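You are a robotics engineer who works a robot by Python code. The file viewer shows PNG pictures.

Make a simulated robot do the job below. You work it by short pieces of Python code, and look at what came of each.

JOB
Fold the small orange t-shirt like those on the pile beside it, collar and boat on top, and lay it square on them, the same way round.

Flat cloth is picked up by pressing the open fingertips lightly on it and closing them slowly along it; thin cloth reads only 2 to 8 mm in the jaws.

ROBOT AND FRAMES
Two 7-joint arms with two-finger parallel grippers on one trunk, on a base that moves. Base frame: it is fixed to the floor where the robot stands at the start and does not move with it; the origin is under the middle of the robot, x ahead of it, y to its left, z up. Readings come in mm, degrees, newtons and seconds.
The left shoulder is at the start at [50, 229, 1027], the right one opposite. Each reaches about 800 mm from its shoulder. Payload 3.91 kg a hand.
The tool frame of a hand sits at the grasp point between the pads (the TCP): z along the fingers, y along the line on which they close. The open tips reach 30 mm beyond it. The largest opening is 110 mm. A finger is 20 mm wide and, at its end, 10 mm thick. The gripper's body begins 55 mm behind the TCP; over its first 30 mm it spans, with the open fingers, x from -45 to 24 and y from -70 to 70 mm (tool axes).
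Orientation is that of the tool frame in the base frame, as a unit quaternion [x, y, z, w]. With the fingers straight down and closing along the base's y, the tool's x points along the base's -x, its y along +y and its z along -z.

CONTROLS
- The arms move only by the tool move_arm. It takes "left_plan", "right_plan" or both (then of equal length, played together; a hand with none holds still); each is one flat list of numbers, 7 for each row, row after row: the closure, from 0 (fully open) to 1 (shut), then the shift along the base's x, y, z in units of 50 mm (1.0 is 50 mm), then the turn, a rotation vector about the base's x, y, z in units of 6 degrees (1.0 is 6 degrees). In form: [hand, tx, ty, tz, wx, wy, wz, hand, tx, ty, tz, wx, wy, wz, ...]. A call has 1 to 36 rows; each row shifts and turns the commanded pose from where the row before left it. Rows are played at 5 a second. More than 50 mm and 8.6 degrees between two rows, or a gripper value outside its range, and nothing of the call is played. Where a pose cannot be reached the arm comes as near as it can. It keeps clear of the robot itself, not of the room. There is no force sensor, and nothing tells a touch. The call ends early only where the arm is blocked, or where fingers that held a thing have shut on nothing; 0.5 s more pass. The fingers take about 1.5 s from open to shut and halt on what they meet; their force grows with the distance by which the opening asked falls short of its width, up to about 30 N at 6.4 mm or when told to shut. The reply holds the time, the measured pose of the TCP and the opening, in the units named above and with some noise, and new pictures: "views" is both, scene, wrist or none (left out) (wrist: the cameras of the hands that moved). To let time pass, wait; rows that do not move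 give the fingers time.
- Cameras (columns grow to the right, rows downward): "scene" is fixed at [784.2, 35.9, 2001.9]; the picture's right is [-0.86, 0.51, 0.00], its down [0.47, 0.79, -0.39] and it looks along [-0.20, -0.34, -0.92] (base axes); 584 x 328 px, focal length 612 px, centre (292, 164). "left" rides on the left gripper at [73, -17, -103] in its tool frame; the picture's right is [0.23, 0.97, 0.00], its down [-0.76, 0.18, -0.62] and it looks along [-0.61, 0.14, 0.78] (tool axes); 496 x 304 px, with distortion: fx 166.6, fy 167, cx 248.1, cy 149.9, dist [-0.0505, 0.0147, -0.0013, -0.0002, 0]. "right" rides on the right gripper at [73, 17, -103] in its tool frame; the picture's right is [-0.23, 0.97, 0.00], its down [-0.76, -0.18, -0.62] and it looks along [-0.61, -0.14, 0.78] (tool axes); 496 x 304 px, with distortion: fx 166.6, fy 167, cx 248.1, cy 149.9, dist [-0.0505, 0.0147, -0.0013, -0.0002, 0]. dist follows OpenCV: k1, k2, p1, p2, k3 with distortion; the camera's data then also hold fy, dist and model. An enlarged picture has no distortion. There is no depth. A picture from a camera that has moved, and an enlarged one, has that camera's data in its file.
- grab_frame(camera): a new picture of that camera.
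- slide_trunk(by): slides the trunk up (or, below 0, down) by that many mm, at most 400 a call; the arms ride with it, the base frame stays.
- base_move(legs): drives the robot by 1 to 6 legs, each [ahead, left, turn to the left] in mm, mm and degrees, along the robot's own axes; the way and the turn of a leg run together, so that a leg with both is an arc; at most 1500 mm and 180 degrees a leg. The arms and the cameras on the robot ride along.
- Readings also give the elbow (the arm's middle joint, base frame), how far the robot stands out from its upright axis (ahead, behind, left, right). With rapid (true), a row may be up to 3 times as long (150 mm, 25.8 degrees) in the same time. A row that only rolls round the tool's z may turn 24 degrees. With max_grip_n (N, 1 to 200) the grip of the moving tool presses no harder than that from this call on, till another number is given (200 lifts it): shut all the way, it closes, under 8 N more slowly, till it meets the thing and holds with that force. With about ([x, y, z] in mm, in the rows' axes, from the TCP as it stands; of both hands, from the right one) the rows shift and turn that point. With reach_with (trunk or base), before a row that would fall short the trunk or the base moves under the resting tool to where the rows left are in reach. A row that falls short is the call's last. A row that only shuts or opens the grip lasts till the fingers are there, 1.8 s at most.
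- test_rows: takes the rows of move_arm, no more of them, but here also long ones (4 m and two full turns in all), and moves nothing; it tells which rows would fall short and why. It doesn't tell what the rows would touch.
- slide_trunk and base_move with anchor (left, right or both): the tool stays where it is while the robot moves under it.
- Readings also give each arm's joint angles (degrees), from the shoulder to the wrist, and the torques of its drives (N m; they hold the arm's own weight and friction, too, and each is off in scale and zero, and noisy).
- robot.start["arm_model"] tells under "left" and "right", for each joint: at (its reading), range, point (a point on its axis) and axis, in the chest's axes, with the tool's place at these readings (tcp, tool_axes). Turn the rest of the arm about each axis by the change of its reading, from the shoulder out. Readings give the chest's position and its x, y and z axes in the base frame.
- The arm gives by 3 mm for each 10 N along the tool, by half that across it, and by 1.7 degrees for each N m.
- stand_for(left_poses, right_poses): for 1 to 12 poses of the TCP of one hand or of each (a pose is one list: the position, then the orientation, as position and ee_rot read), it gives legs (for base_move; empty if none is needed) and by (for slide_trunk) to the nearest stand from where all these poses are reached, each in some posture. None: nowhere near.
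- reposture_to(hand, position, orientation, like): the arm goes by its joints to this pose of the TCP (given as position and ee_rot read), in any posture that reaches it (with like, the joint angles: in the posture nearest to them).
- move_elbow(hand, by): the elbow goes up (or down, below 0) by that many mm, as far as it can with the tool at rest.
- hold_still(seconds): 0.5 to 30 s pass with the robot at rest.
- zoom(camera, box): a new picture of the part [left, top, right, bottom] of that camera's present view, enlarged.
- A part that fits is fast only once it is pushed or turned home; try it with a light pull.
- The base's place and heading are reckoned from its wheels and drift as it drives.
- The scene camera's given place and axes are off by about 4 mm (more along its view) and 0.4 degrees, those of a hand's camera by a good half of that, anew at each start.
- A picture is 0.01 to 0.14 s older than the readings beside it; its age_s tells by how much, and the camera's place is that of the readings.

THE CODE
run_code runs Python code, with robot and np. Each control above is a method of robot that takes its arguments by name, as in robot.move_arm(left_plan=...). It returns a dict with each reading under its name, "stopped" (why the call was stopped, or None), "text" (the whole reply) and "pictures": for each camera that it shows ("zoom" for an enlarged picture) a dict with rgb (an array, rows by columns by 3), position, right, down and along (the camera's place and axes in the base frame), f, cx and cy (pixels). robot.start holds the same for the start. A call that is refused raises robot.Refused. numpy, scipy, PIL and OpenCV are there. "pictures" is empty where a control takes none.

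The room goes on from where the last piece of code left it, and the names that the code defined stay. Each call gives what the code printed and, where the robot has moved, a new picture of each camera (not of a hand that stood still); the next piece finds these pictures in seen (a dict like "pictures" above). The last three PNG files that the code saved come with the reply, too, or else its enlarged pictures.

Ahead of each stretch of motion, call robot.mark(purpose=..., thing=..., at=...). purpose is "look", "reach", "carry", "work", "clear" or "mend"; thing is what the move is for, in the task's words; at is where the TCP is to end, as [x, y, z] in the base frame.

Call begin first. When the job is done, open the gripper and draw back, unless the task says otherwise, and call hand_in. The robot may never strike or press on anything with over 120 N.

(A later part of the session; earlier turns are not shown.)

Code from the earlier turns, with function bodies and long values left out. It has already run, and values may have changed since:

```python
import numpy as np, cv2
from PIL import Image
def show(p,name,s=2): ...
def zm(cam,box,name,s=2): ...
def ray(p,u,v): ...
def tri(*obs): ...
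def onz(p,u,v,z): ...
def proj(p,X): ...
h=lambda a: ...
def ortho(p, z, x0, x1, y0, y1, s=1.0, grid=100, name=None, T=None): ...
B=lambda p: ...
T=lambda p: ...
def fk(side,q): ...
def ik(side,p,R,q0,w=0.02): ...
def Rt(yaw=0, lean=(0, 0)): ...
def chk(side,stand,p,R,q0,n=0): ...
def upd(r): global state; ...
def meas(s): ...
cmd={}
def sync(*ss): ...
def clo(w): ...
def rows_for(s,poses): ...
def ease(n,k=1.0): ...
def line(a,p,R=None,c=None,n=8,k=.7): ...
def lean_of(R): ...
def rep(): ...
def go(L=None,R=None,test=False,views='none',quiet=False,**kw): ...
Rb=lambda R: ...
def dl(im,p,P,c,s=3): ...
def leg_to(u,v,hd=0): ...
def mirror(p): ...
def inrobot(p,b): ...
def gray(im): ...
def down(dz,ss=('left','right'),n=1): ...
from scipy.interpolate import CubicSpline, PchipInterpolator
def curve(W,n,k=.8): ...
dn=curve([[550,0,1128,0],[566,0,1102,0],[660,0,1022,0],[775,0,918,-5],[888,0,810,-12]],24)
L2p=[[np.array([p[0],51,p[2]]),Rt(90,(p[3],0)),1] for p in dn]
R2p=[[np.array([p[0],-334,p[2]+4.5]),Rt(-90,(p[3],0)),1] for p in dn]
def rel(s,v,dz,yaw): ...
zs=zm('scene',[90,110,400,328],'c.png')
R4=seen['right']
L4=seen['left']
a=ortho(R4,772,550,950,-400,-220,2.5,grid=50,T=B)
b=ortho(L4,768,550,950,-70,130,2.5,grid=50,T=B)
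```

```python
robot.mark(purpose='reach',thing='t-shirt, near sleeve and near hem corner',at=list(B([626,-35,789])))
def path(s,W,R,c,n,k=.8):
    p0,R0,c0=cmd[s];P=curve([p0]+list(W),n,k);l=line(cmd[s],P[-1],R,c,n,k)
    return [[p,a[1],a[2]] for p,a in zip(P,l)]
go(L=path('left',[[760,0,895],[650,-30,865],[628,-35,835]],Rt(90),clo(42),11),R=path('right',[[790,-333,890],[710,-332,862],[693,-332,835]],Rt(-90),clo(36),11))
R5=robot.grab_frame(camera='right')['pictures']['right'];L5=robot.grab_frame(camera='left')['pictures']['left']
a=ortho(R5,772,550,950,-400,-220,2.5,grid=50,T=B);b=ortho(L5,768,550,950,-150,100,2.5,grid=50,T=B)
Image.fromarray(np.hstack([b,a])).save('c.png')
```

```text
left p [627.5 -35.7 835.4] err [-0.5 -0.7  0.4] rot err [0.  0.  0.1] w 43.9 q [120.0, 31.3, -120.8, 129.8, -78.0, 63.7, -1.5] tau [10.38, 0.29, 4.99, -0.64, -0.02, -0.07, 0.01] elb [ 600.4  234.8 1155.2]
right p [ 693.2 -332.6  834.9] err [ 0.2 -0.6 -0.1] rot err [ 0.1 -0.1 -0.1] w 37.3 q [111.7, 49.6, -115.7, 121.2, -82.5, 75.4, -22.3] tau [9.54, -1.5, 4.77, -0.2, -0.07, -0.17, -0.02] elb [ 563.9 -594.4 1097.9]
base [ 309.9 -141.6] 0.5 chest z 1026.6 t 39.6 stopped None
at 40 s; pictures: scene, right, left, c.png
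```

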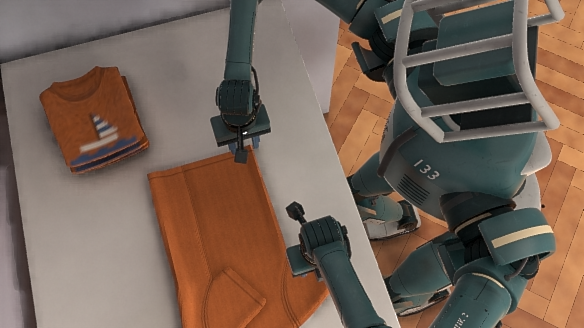

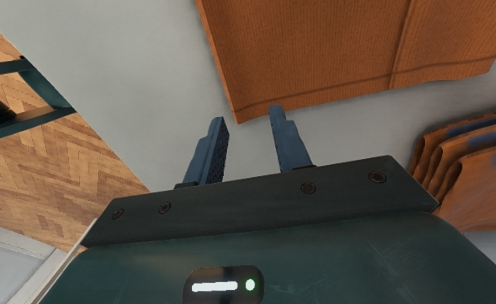

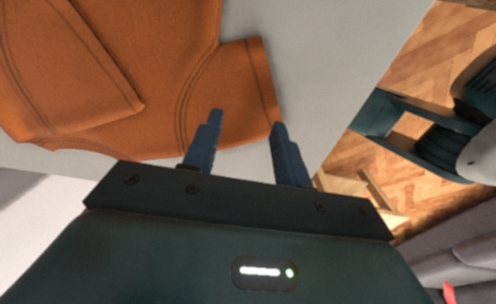

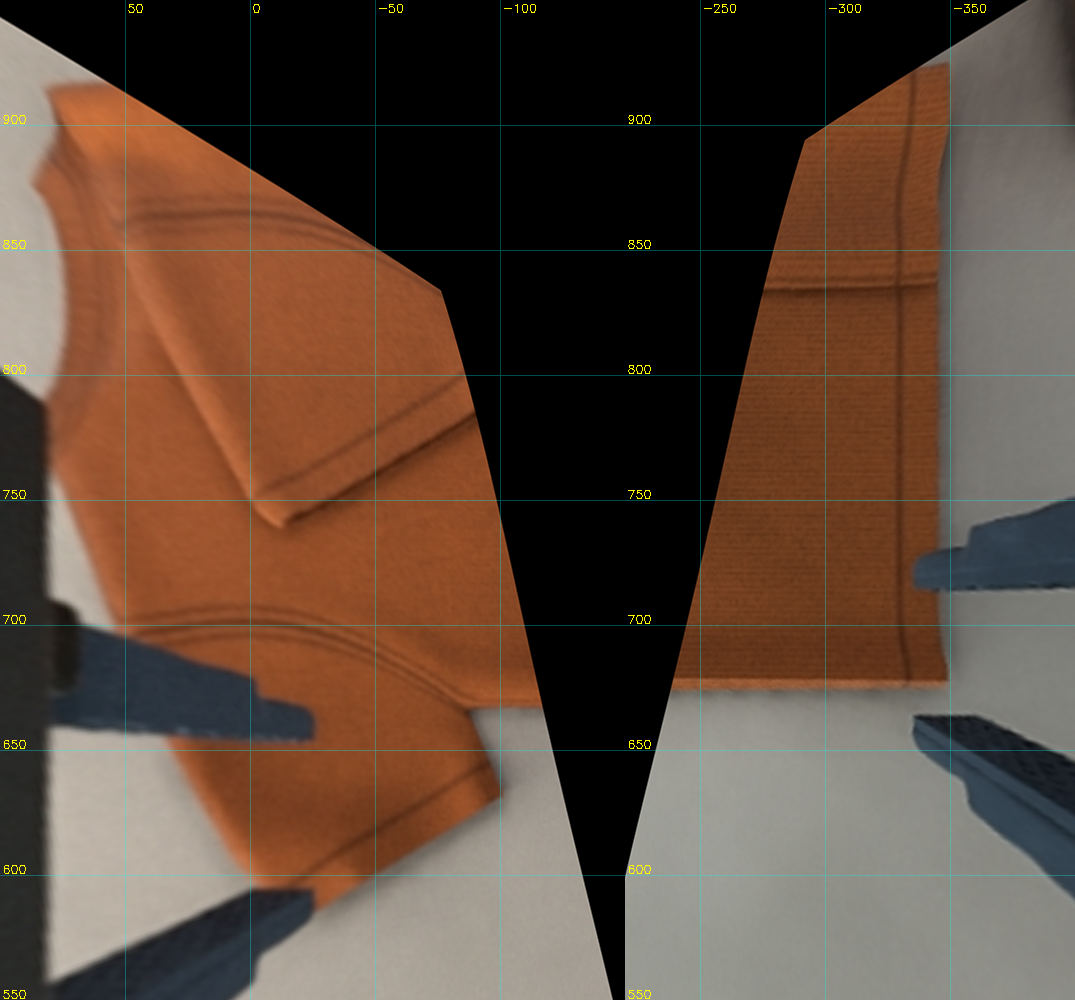

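```python
go(L=line(cmd['left'],[628,-35,789],n=5),R=line(cmd['right'],[692,-331,793.5],n=5));
zm('left',[150,60,350,183],'a.png');zm('right',[150,60,350,183],'b.png');
```

```text
left p [627.6 -35.5 790.8] err [-0.4 -0.5  1.8] rot err [ 0.   0.  -0.1] w 41.0 q [114.8, 28.7, -125.6, 128.9, -86.1, 59.0, 2.0] tau [9.97, 0.87, 4.38, -0.49, 0.01, -0.06, -0.02] elb [ 617.9  222.6 1134.1]
right p [ 691.8 -331.   794.5] err [-0.2  0.   1. ] rot err [ 0.  -0.2 -0.2] w 37.4 q [106.6, 48.5, -118.0, 120.8, -88.5, 71.2, -20.3] tau [9.14, -1.66, 4.03, 0.1, 0.16, -0.12, -0.1] elb [ 573.2 -590.  1080. ]
base [ 309.9 -141.6] 0.5 chest z 1027.1 t 41.1 stopped None
at 41 s; pictures: scene, right, left, a.png, b.png
```

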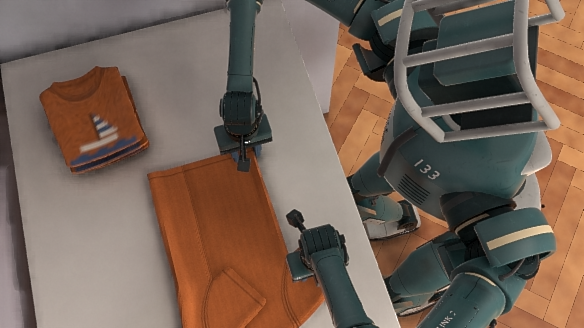

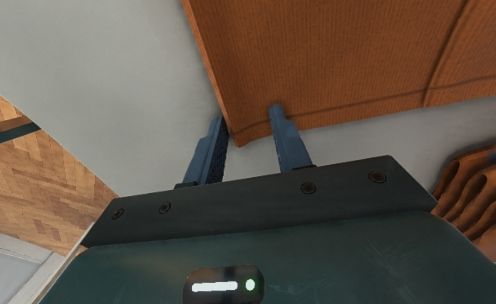

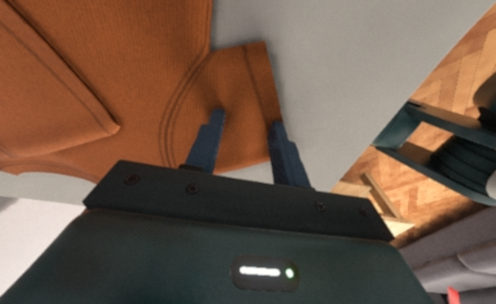

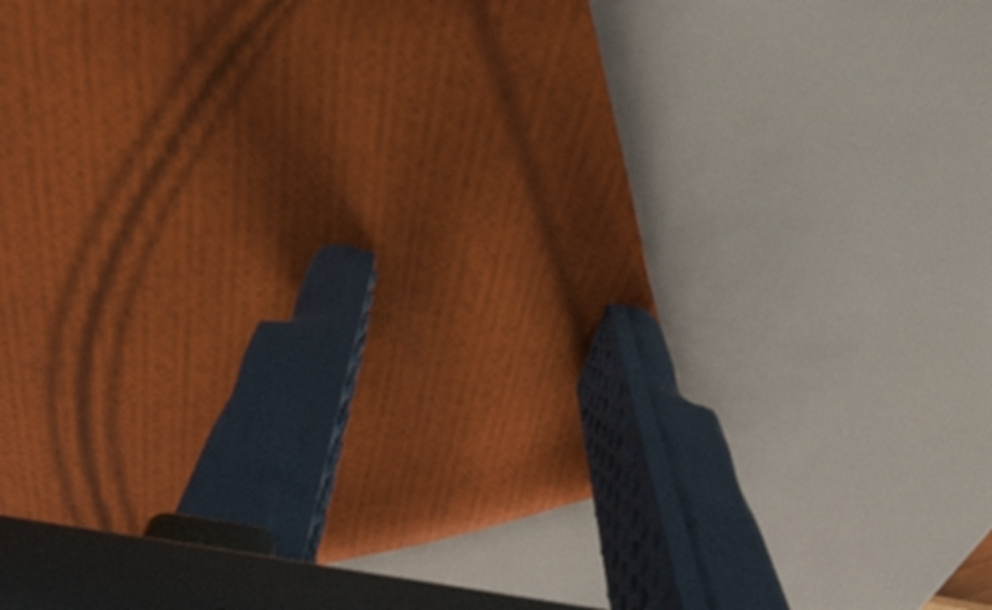

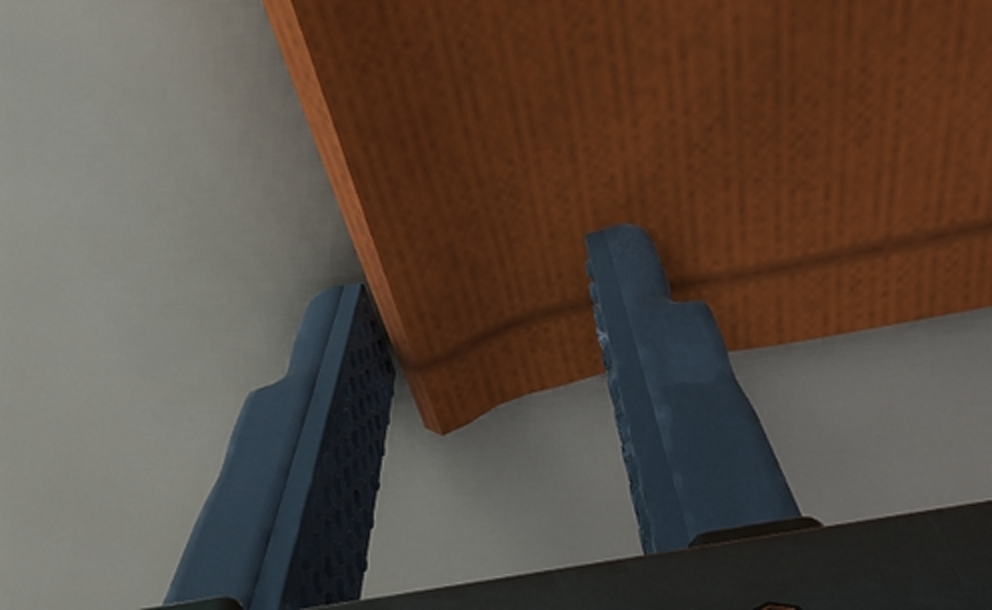

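```python
def pinch(s,d,w0,n=8,wend=5,dz=0):
    p,R,c=cmd[s];out=[]
    for t in np.arange(1,n+1)/n:
        w=w0*(1-t);out.append([p+np.array(d,float)*(w0-max(w,wend))/2+[0,0,dz],R,clo(w)])
    return out
go(L=pinch('left',[1,0,0],41),R=pinch('right',[1,0,0],37.4,dz=-.5));
zm('left',[150,60,350,183],'a.png');zm('right',[150,60,350,183],'b.png');
```

```text
left p [646.  -35.4 790.7] err [-0.  -0.4  1.7] rot err [-0.1  0.2 -0.1] w 3.1 q [113.9, 28.8, -125.3, 125.1, -84.5, 59.5, -2.0] tau [10.84, 0.74, 4.79, -0.46, -0.05, -0.08, 0.0] elb [ 619.   222.9 1131.1]
right p [ 707.3 -331.5  794.4] err [-0.9 -0.5  1.4] rot err [ 0.1 -0.2 -0.1] w 4.9 q [106.5, 47.2, -118.4, 117.3, -87.3, 70.5, -22.8] tau [9.05, -1.68, 3.56, -0.4, -0.31, -0.13, -0.04] elb [ 577.9 -584.8 1082.8]
base [ 309.9 -141.6] 0.5 chest z 1028.1 t 48.0 stopped None
at 48 s; pictures: scene, right, left, a.png, b.png
```

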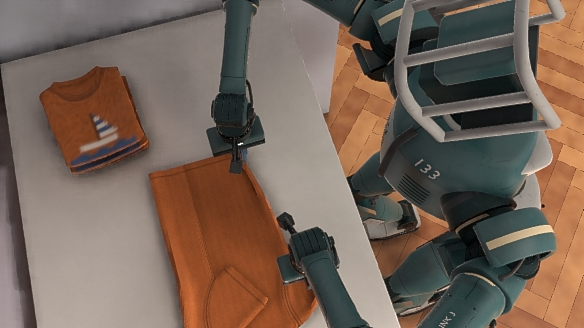

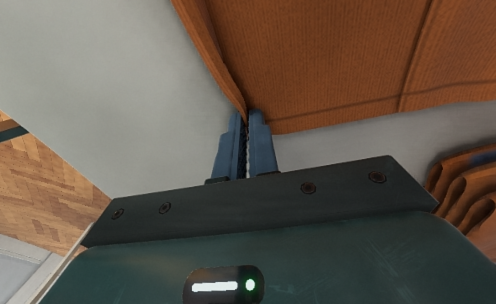

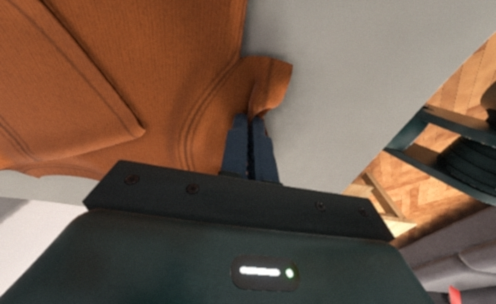

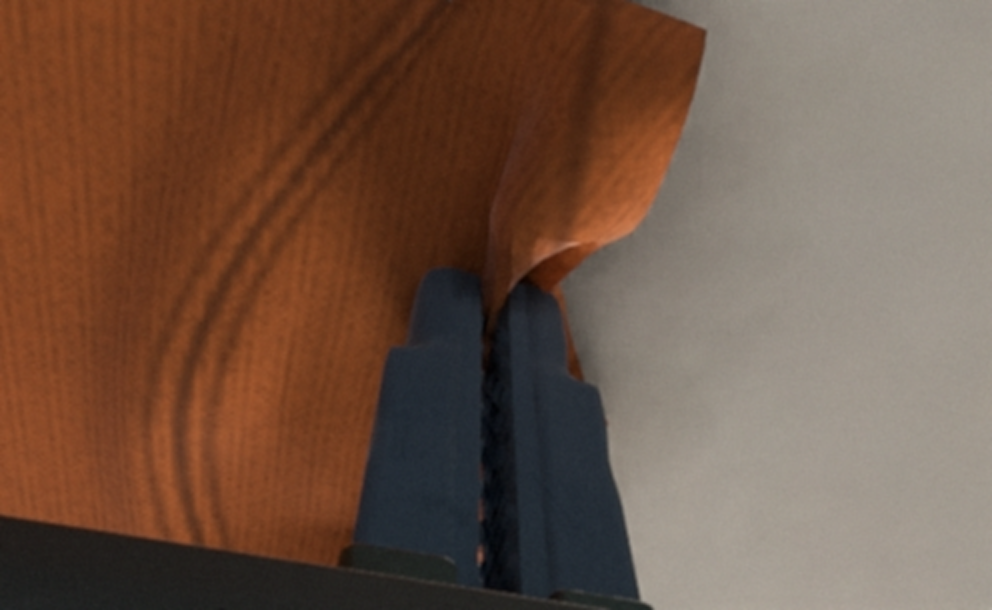

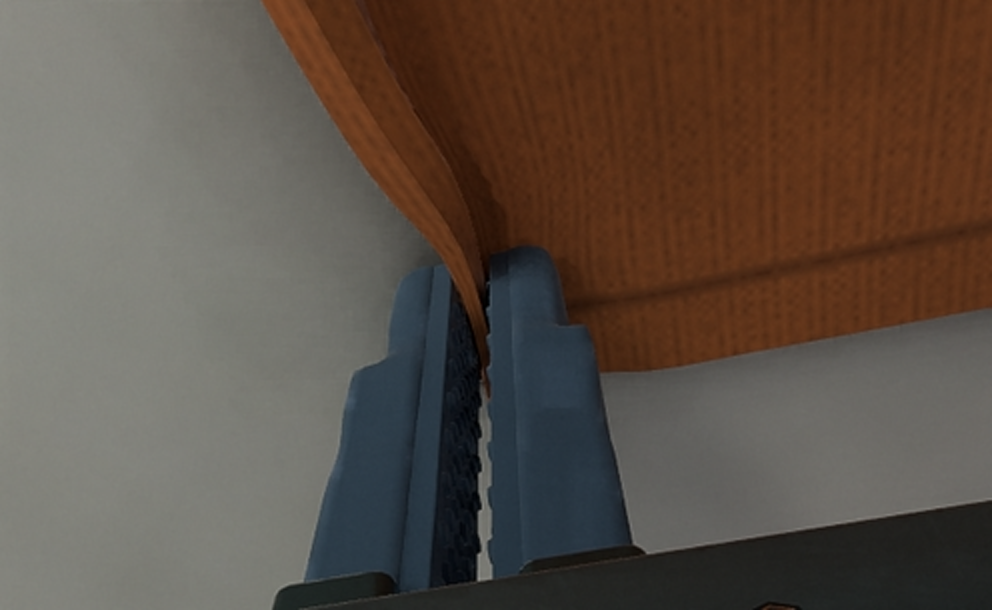

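```python
def tip2tcp(tip,R): return np.array(tip,float)-30*R[:,2]
def arc(W,v,z0,yaw,n):
    W=np.array(W,float);f=PchipInterpolator(np.linspace(0,1,len(W)),W);out=[]
    for u,H,a in f(ease(n,.7)):
        R=Rt(yaw,(a,0));out.append([tip2tcp([u,v,z0+H],R),R,1])
    return out
Lf=arc([[646,-1,0],[664,38,0],[706,82,-5],[760,92,-12],[805,64,-20],[829,29,-25]],-35,760.5,90,18)
Rf=arc([[708,-1,0],[713,16,0],[728,34,-6],[746,40,-15],[761,32,-25],[770,21,-32]],-331,764.5,-90,18)
r=go(L=Lf,R=Rf,test=True)
if 'every row' in r['text']:
    robot.mark(purpose='work',thing='t-shirt, fold the second side in',at=list(B(Lf[-1][0])))
    go(L=Lf,R=Rf)
    zs=zm('scene',[110,120,380,328],'c.png');zm('left',[100,0,400,183],'a.png');zm('right',[100,0,400,183],'b.png');
```

```text
every row is in reach
left p [841.8 -34.8 817.4] err [0.1 0.2 0.7] rot err [ 0.  -0.1 -0.1] w 3.1 q [95.9, 8.0, -115.6, 46.0, -54.4, 97.7, -56.8] tau [16.88, 1.34, 4.33, -1.64, 0.32, 0.46, -0.01] elb [ 668.1  113.3 1050.8]
right p [ 786.3 -331.7  811. ] err [ 0.4 -0.7  0.1] rot err [-0.1  0.1 -0.2] w 4.1 q [96.2, 26.8, -112.7, 67.0, -57.6, 99.8, -53.4] tau [14.69, -0.9, 4.35, -0.68, 0.27, 0.45, -0.02] elb [ 645.  -492.2 1050.2]
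base [ 309.9 -141.6] 0.5 chest z 1027.7 t 52.0 stopped None
at 52 s; pictures: scene, right, left, c.png, a.png, b.png
```

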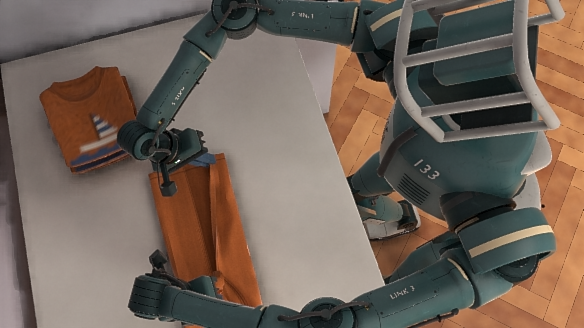

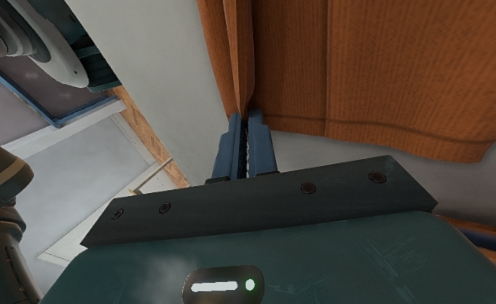

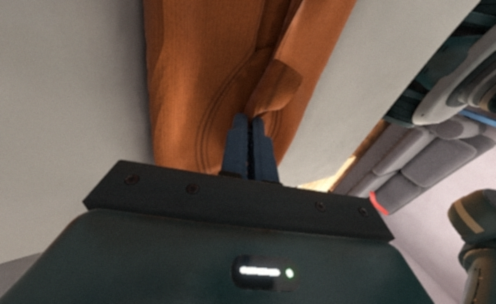

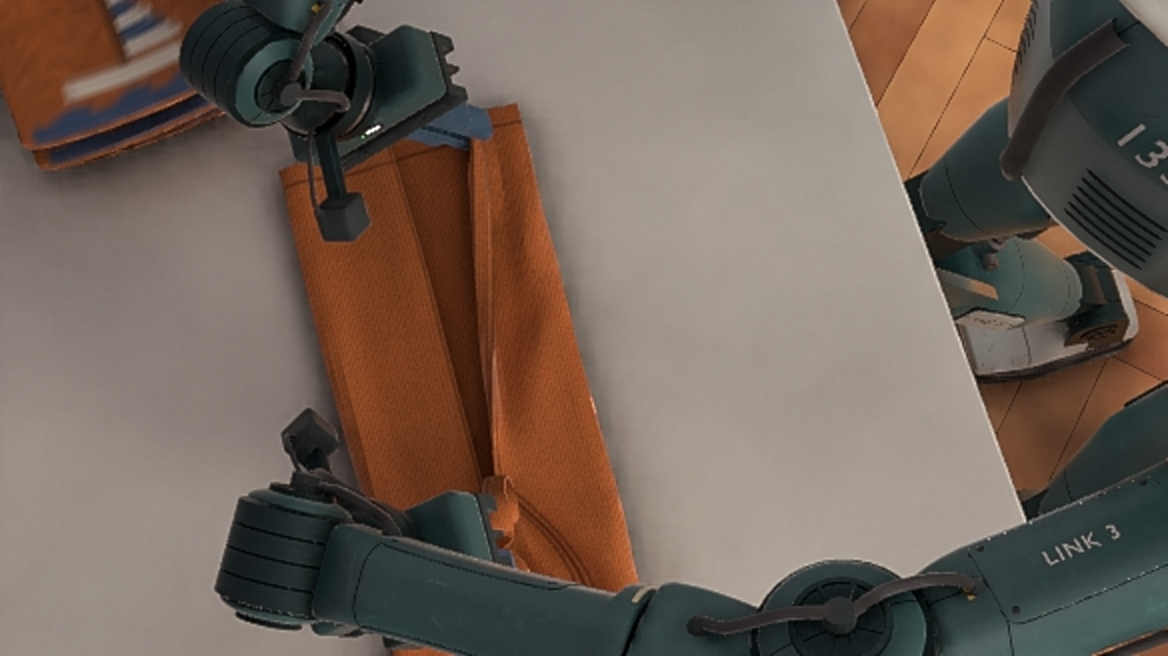

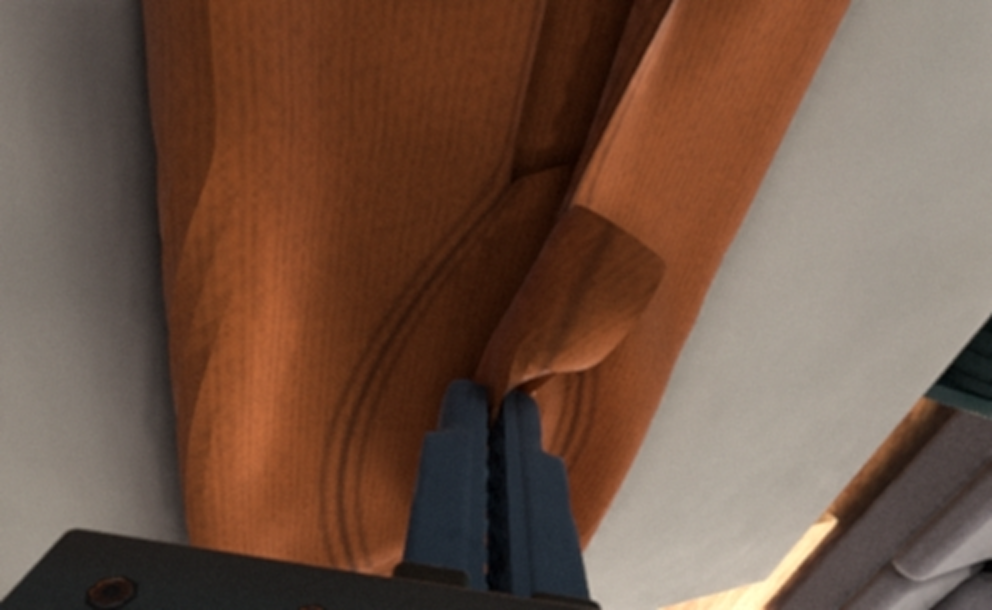

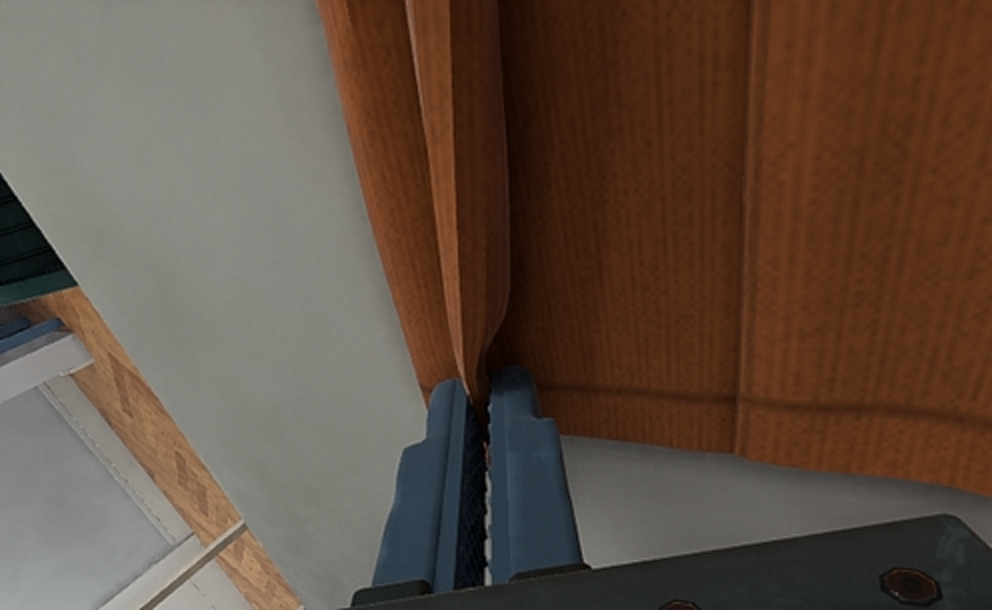

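```python
ortho(zs,772,650,1000,-420,100,2.4,grid=50,name='a.png',T=B);
ortho(seen['left'],772,650,1000,-250,150,2.4,grid=50,name='b.png',T=B);
```

```text
at 52 s; pictures: a.png, b.png
```

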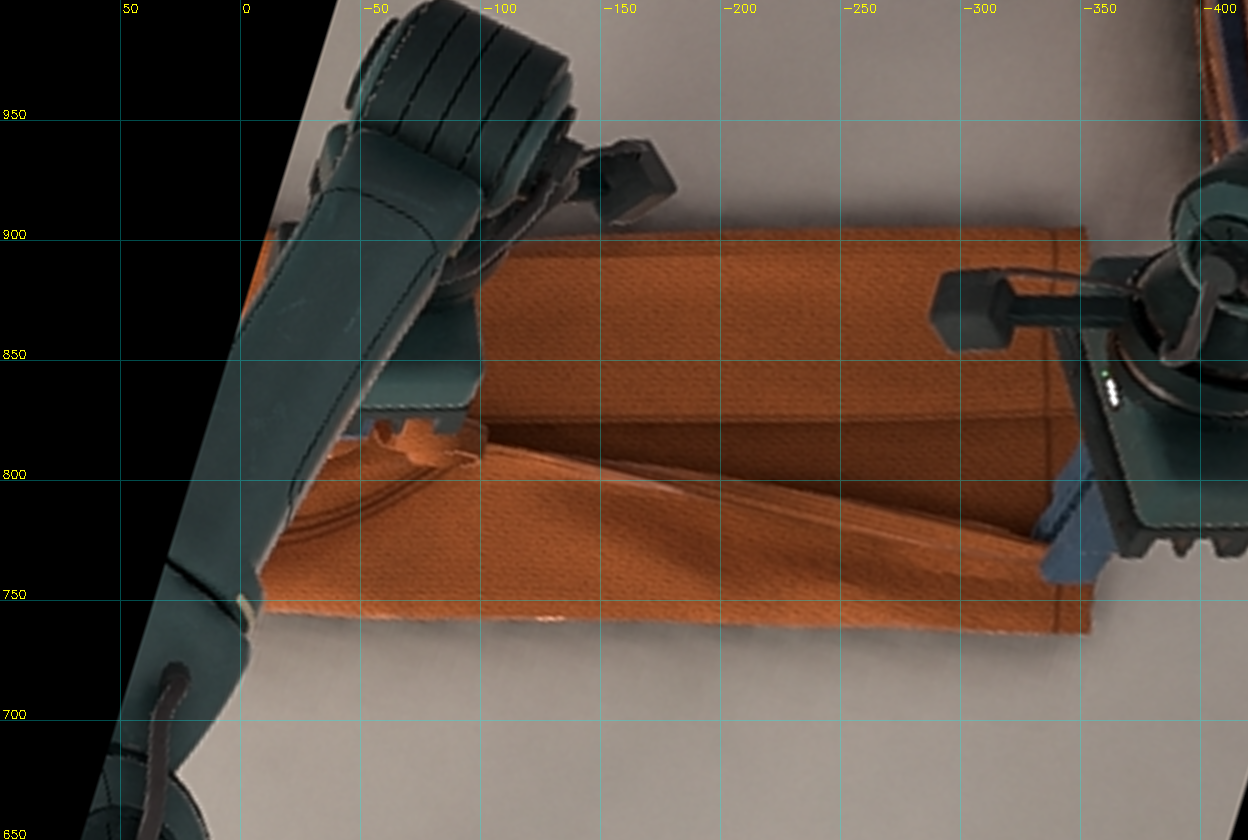

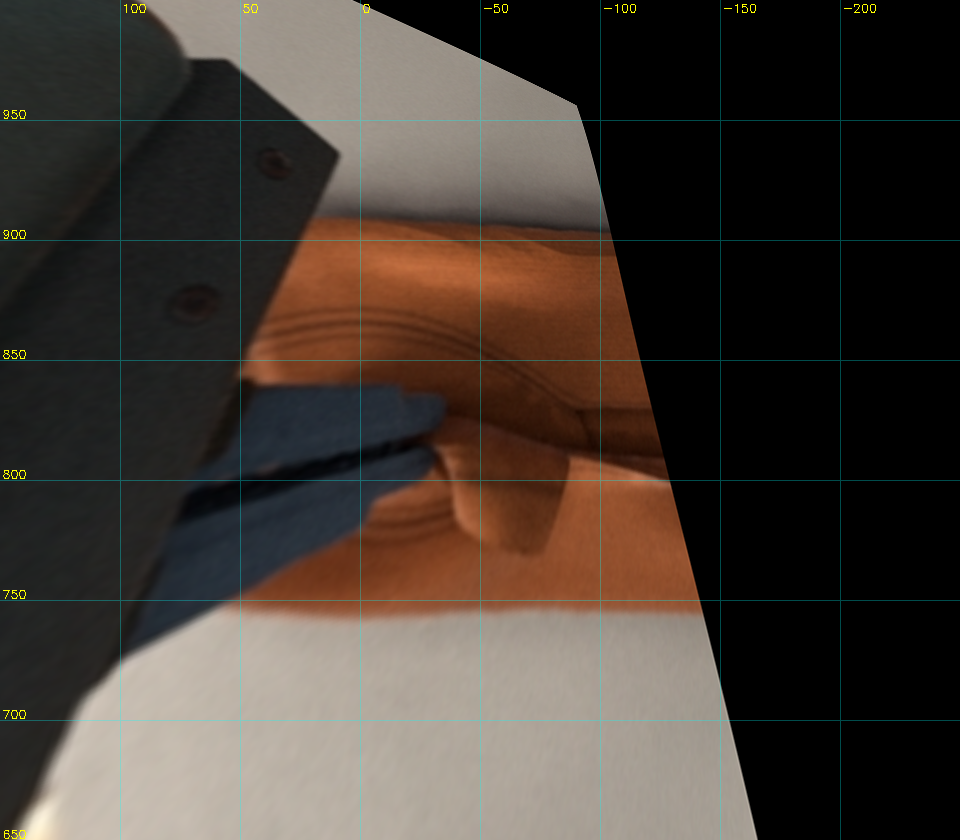

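```python
def seq(P,v,z0,yaw):
    out=[]
    for u,H,a,w in P:
        R=Rt(yaw,(a,0));out.append([tip2tcp([u,v,z0+H],R),R,clo(w)])
    return out
Lr=seq([[824,28,-25,0],[819,27,-25,0],[822,27,-24,14],[827,27,-22,25],[833,28,-19,34],[843,30,-15,34],[856,34,-11,34],[868,42,-7,34],[877,58,-3,34],[880,84,0,38],[872,112,0,42],[860,130,0,46]],-35,760.5,90)
Rr=seq([[770,20,-32,0],[770,19,-32,0],[773,19,-32,14],[778,19,-31,25],[783,20,-29,34],[789,21,-26,34],[797,23,-22,34],[805,29,-17,34],[811,44,-11,34],[812,70,-5,38],[805,100,0,42],[795,120,0,46]],-331,764.5,-90)
r=go(L=Lr,R=Rr,test=True)
if 'every row' in r['text']:
    robot.mark(purpose='clear',thing='t-shirt, second fold',at=list(B(Lr[-1][0])))
    go(L=Lr,R=Rr)
    zs=zm('scene',[110,120,380,328],'c.png');ortho(zs,772,650,1000,-420,100,2.4,grid=50,name='a.png',T=B);
    L6=robot.grab_frame(camera='left')['pictures']['left'];R6=robot.grab_frame(camera='right')['pictures']['right']
    ortho(L6,772,650,1000,-250,150,2.4,grid=50,name='b.png',T=B);
```

```text
every row is in reach
left p [859.7 -34.7 920.9] err [-0.3  0.3  0.4] rot err [-0.3 -0.2 -0.1] w 46.4 q [114.5, 17.6, -116.3, 70.5, -61.6, 81.5, -44.9] tau [15.17, 0.67, 5.75, -2.5, 0.14, 0.08, -0.03] elb [ 635.9  165.2 1143.9]
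right p [ 795.5 -331.4  915. ] err [ 0.5 -0.4  0.5] rot err [ 0.1  0.1 -0.2] w 45.5 q [116.0, 39.0, -112.1, 94.4, -70.4, 83.8, -39.3] tau [11.95, -2.35, 5.26, -1.65, 0.06, 0.0, -0.09] elb [ 591.1 -550.7 1131. ]
base [ 309.9 -141.6] 0.5 chest z 1027.4 t 54.9 stopped None
at 55 s; pictures: scene, right, left, c.png, a.png, b.png
```

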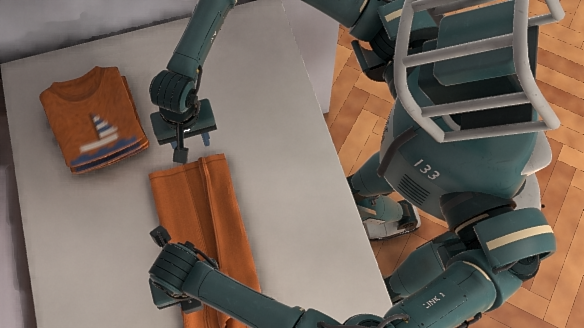

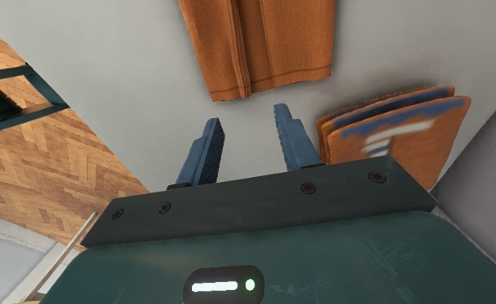

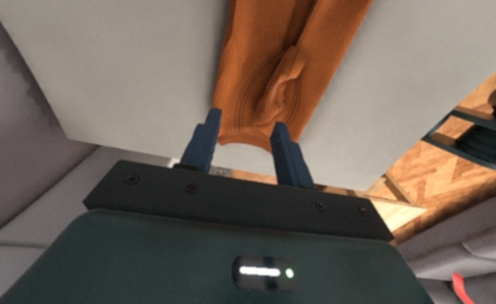

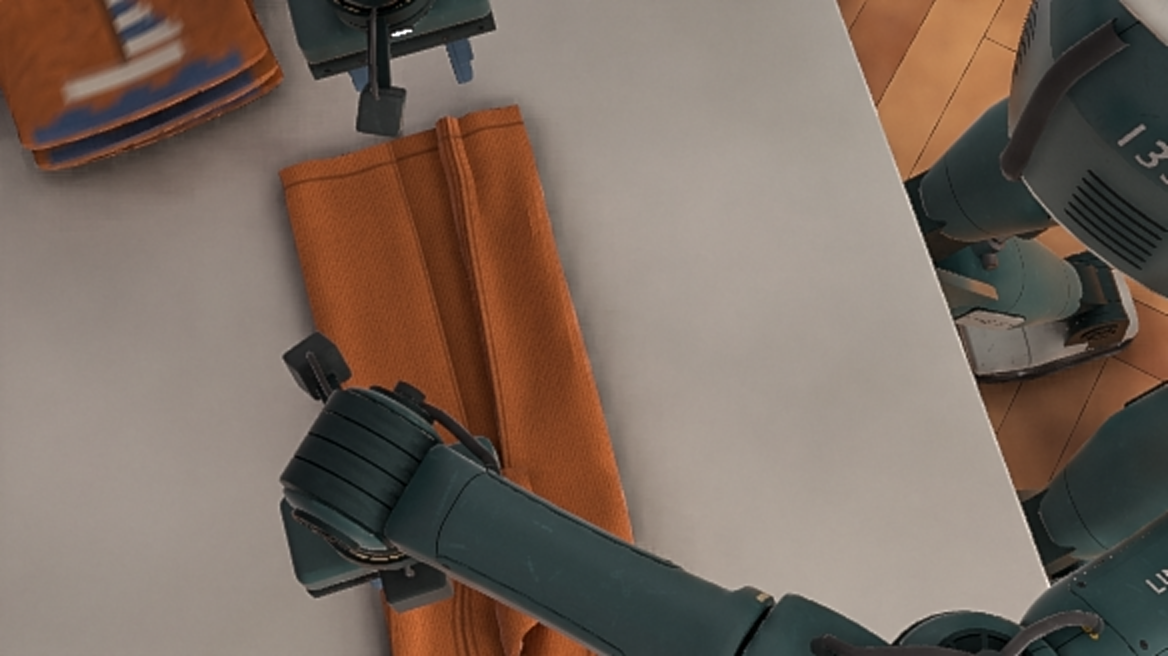

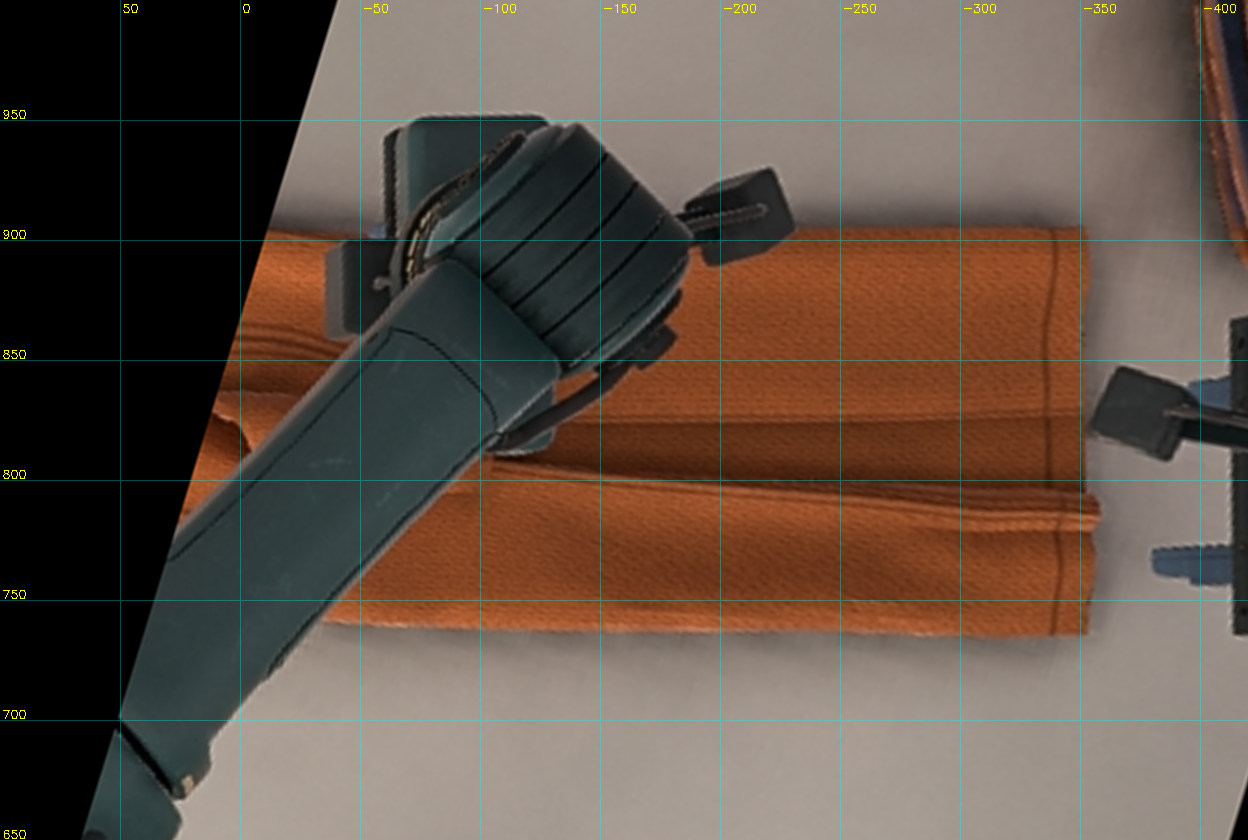

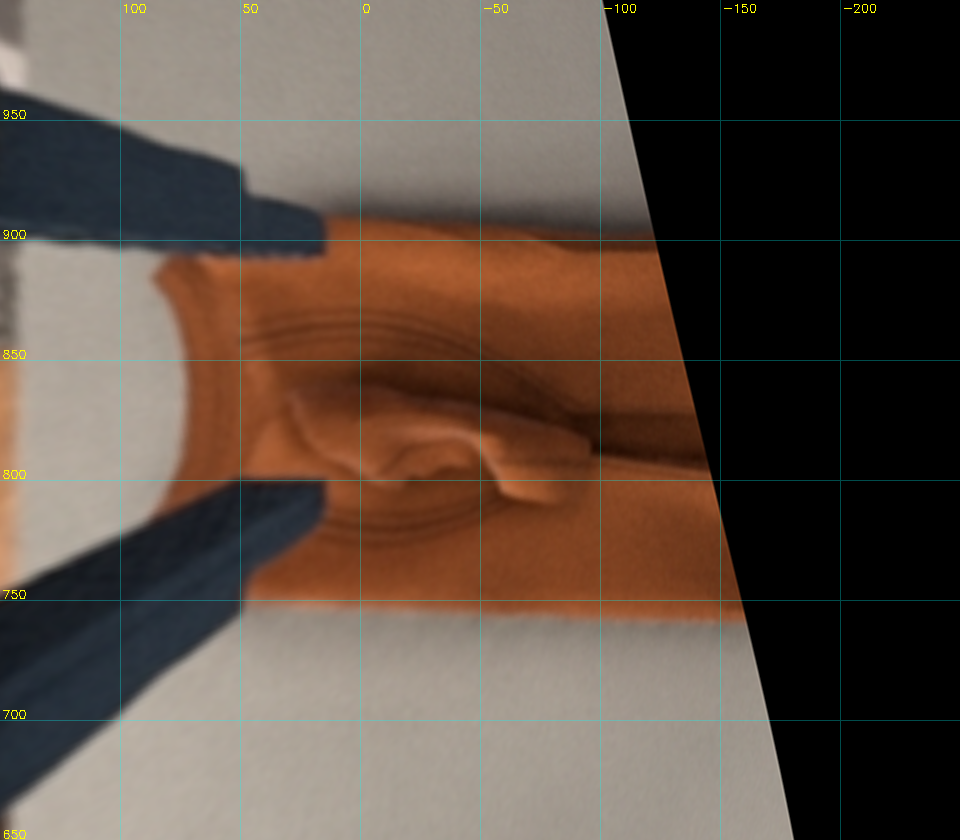

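```python
zL=zm('left',[200,20,350,150],'a.png');zR=zm('right',[180,10,340,110],'b.png');zS=zm('scene',[170,270,267,328],'c.png')
```

```text
at 55 s; pictures: a.png, b.png, c.png
```

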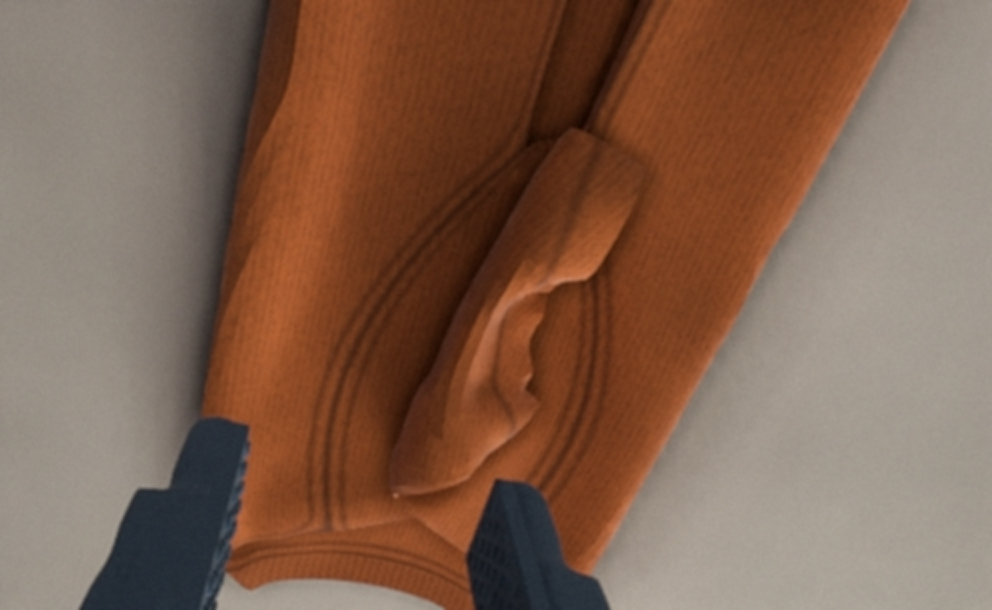

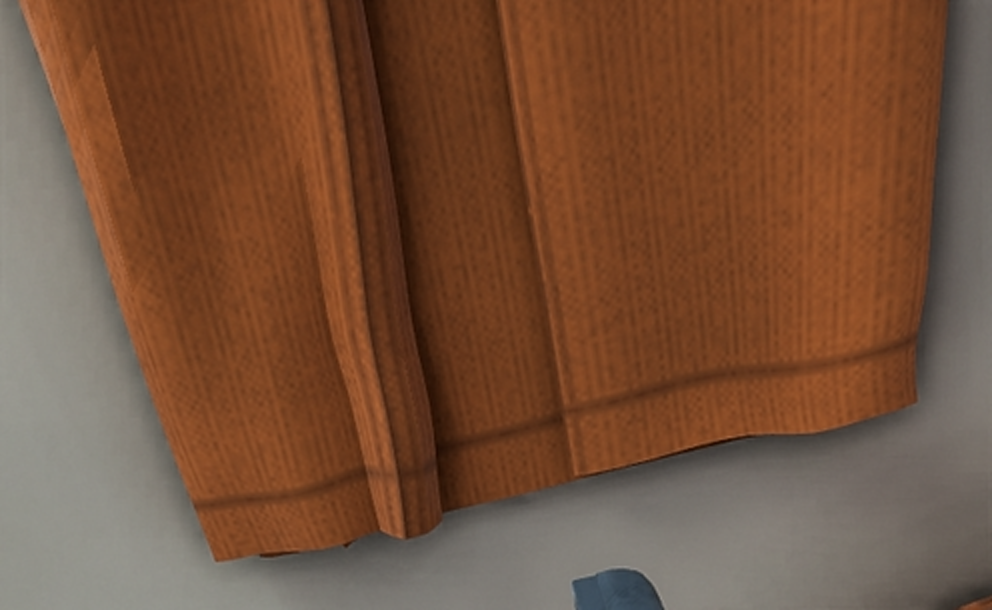

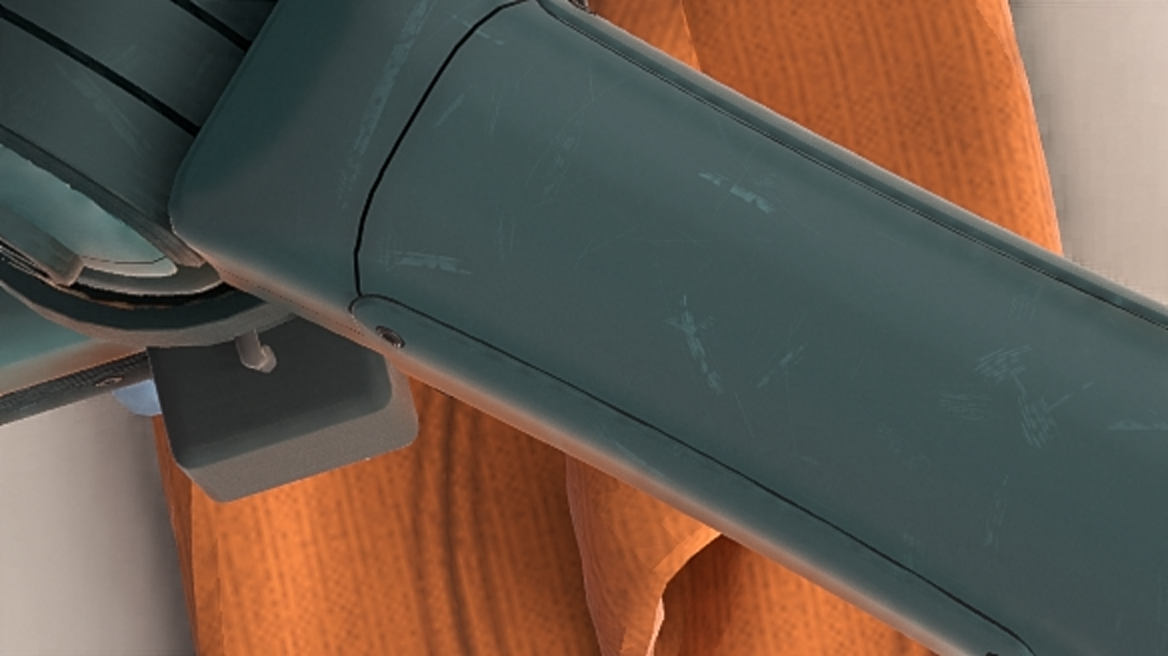

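```python
Lp=path('left',[[810,-38,890],[772,-41,845]],Rt(180),clo(48),15);Rp=path('right',[[780,-320,885],[765,-308,845]],Rt(0),clo(40),15)
r=go(L=Lp,R=Rp,test=True)
if 'every row' in r['text']:
    robot.mark(purpose='mend',thing='t-shirt, curled cuff and hem edge',at=list(B(Lp[-1][0])))
    go(L=Lp,R=Rp)
    zL2=zm('left',[110,0,390,170],'a.png');zR2=zm('right',[110,0,390,170],'b.png');zS2=zm('scene',[130,130,330,328],'c.png')
```

```text
every row is in reach
Traceback (most recent call last):
  File "code32", line 6, in <module>
    go(L=Lp,R=Rp)
    ~~^^^^^^^^^^^
  File "code10", line 41, in go
    r=upd(robot.move_arm(views=views,**a,**kw))
          ~~~~~~~~~~~~~~^^^^^^^^^^^^^^^^^^^^^^
Refused: row 8 steps farther than a row can; nothing moved
at 55 s; pictures: scene
```

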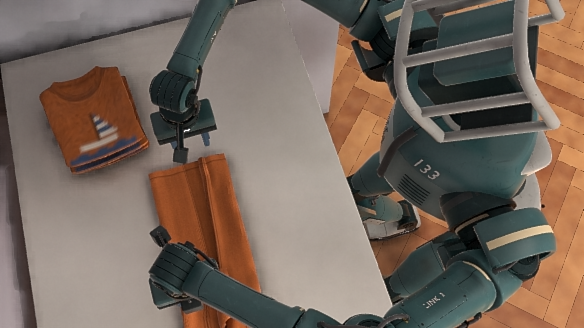

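```python
Lp=path('left',[[810,-38,890],[772,-41,845]],Rt(180),clo(48),16,.6);Rp=path('right',[[780,-320,885],[765,-308,845]],Rt(0),clo(40),16,.6)
go(L=Lp,R=Rp)
zL2=zm('left',[110,0,390,170],'a.png');zR2=zm('right',[110,0,390,170],'b.png');zS2=zm('scene',[130,130,330,328],'c.png')
```

```text
left p [771.5 -40.9 845.8] err [-0.5  0.1  0.8] rot err [ 0.1 -0.2  0. ] w 46.4 q [118.8, 21.9, -126.6, 97.7, -64.4, 64.2, 61.0] tau [13.78, 1.62, 5.73, -1.8, 0.07, 0.06, -0.04] elb [ 621.8  189.7 1157.9]
right p [ 765.1 -307.4  845.2] err [0.1 0.6 0.2] rot err [-0.1 -0.1 -0.2] w 39.6 q [105.0, 40.3, -107.9, 103.5, -80.8, 79.7, -119.1] tau [12.29, -0.85, 5.37, -0.51, 0.07, -0.02, 0.02] elb [ 602.7 -555.1 1086. ]
base [ 309.9 -141.6] 0.5 chest z 1027.3 t 58.5 stopped None
at 58 s; pictures: scene, right, left, a.png, b.png, c.png
```

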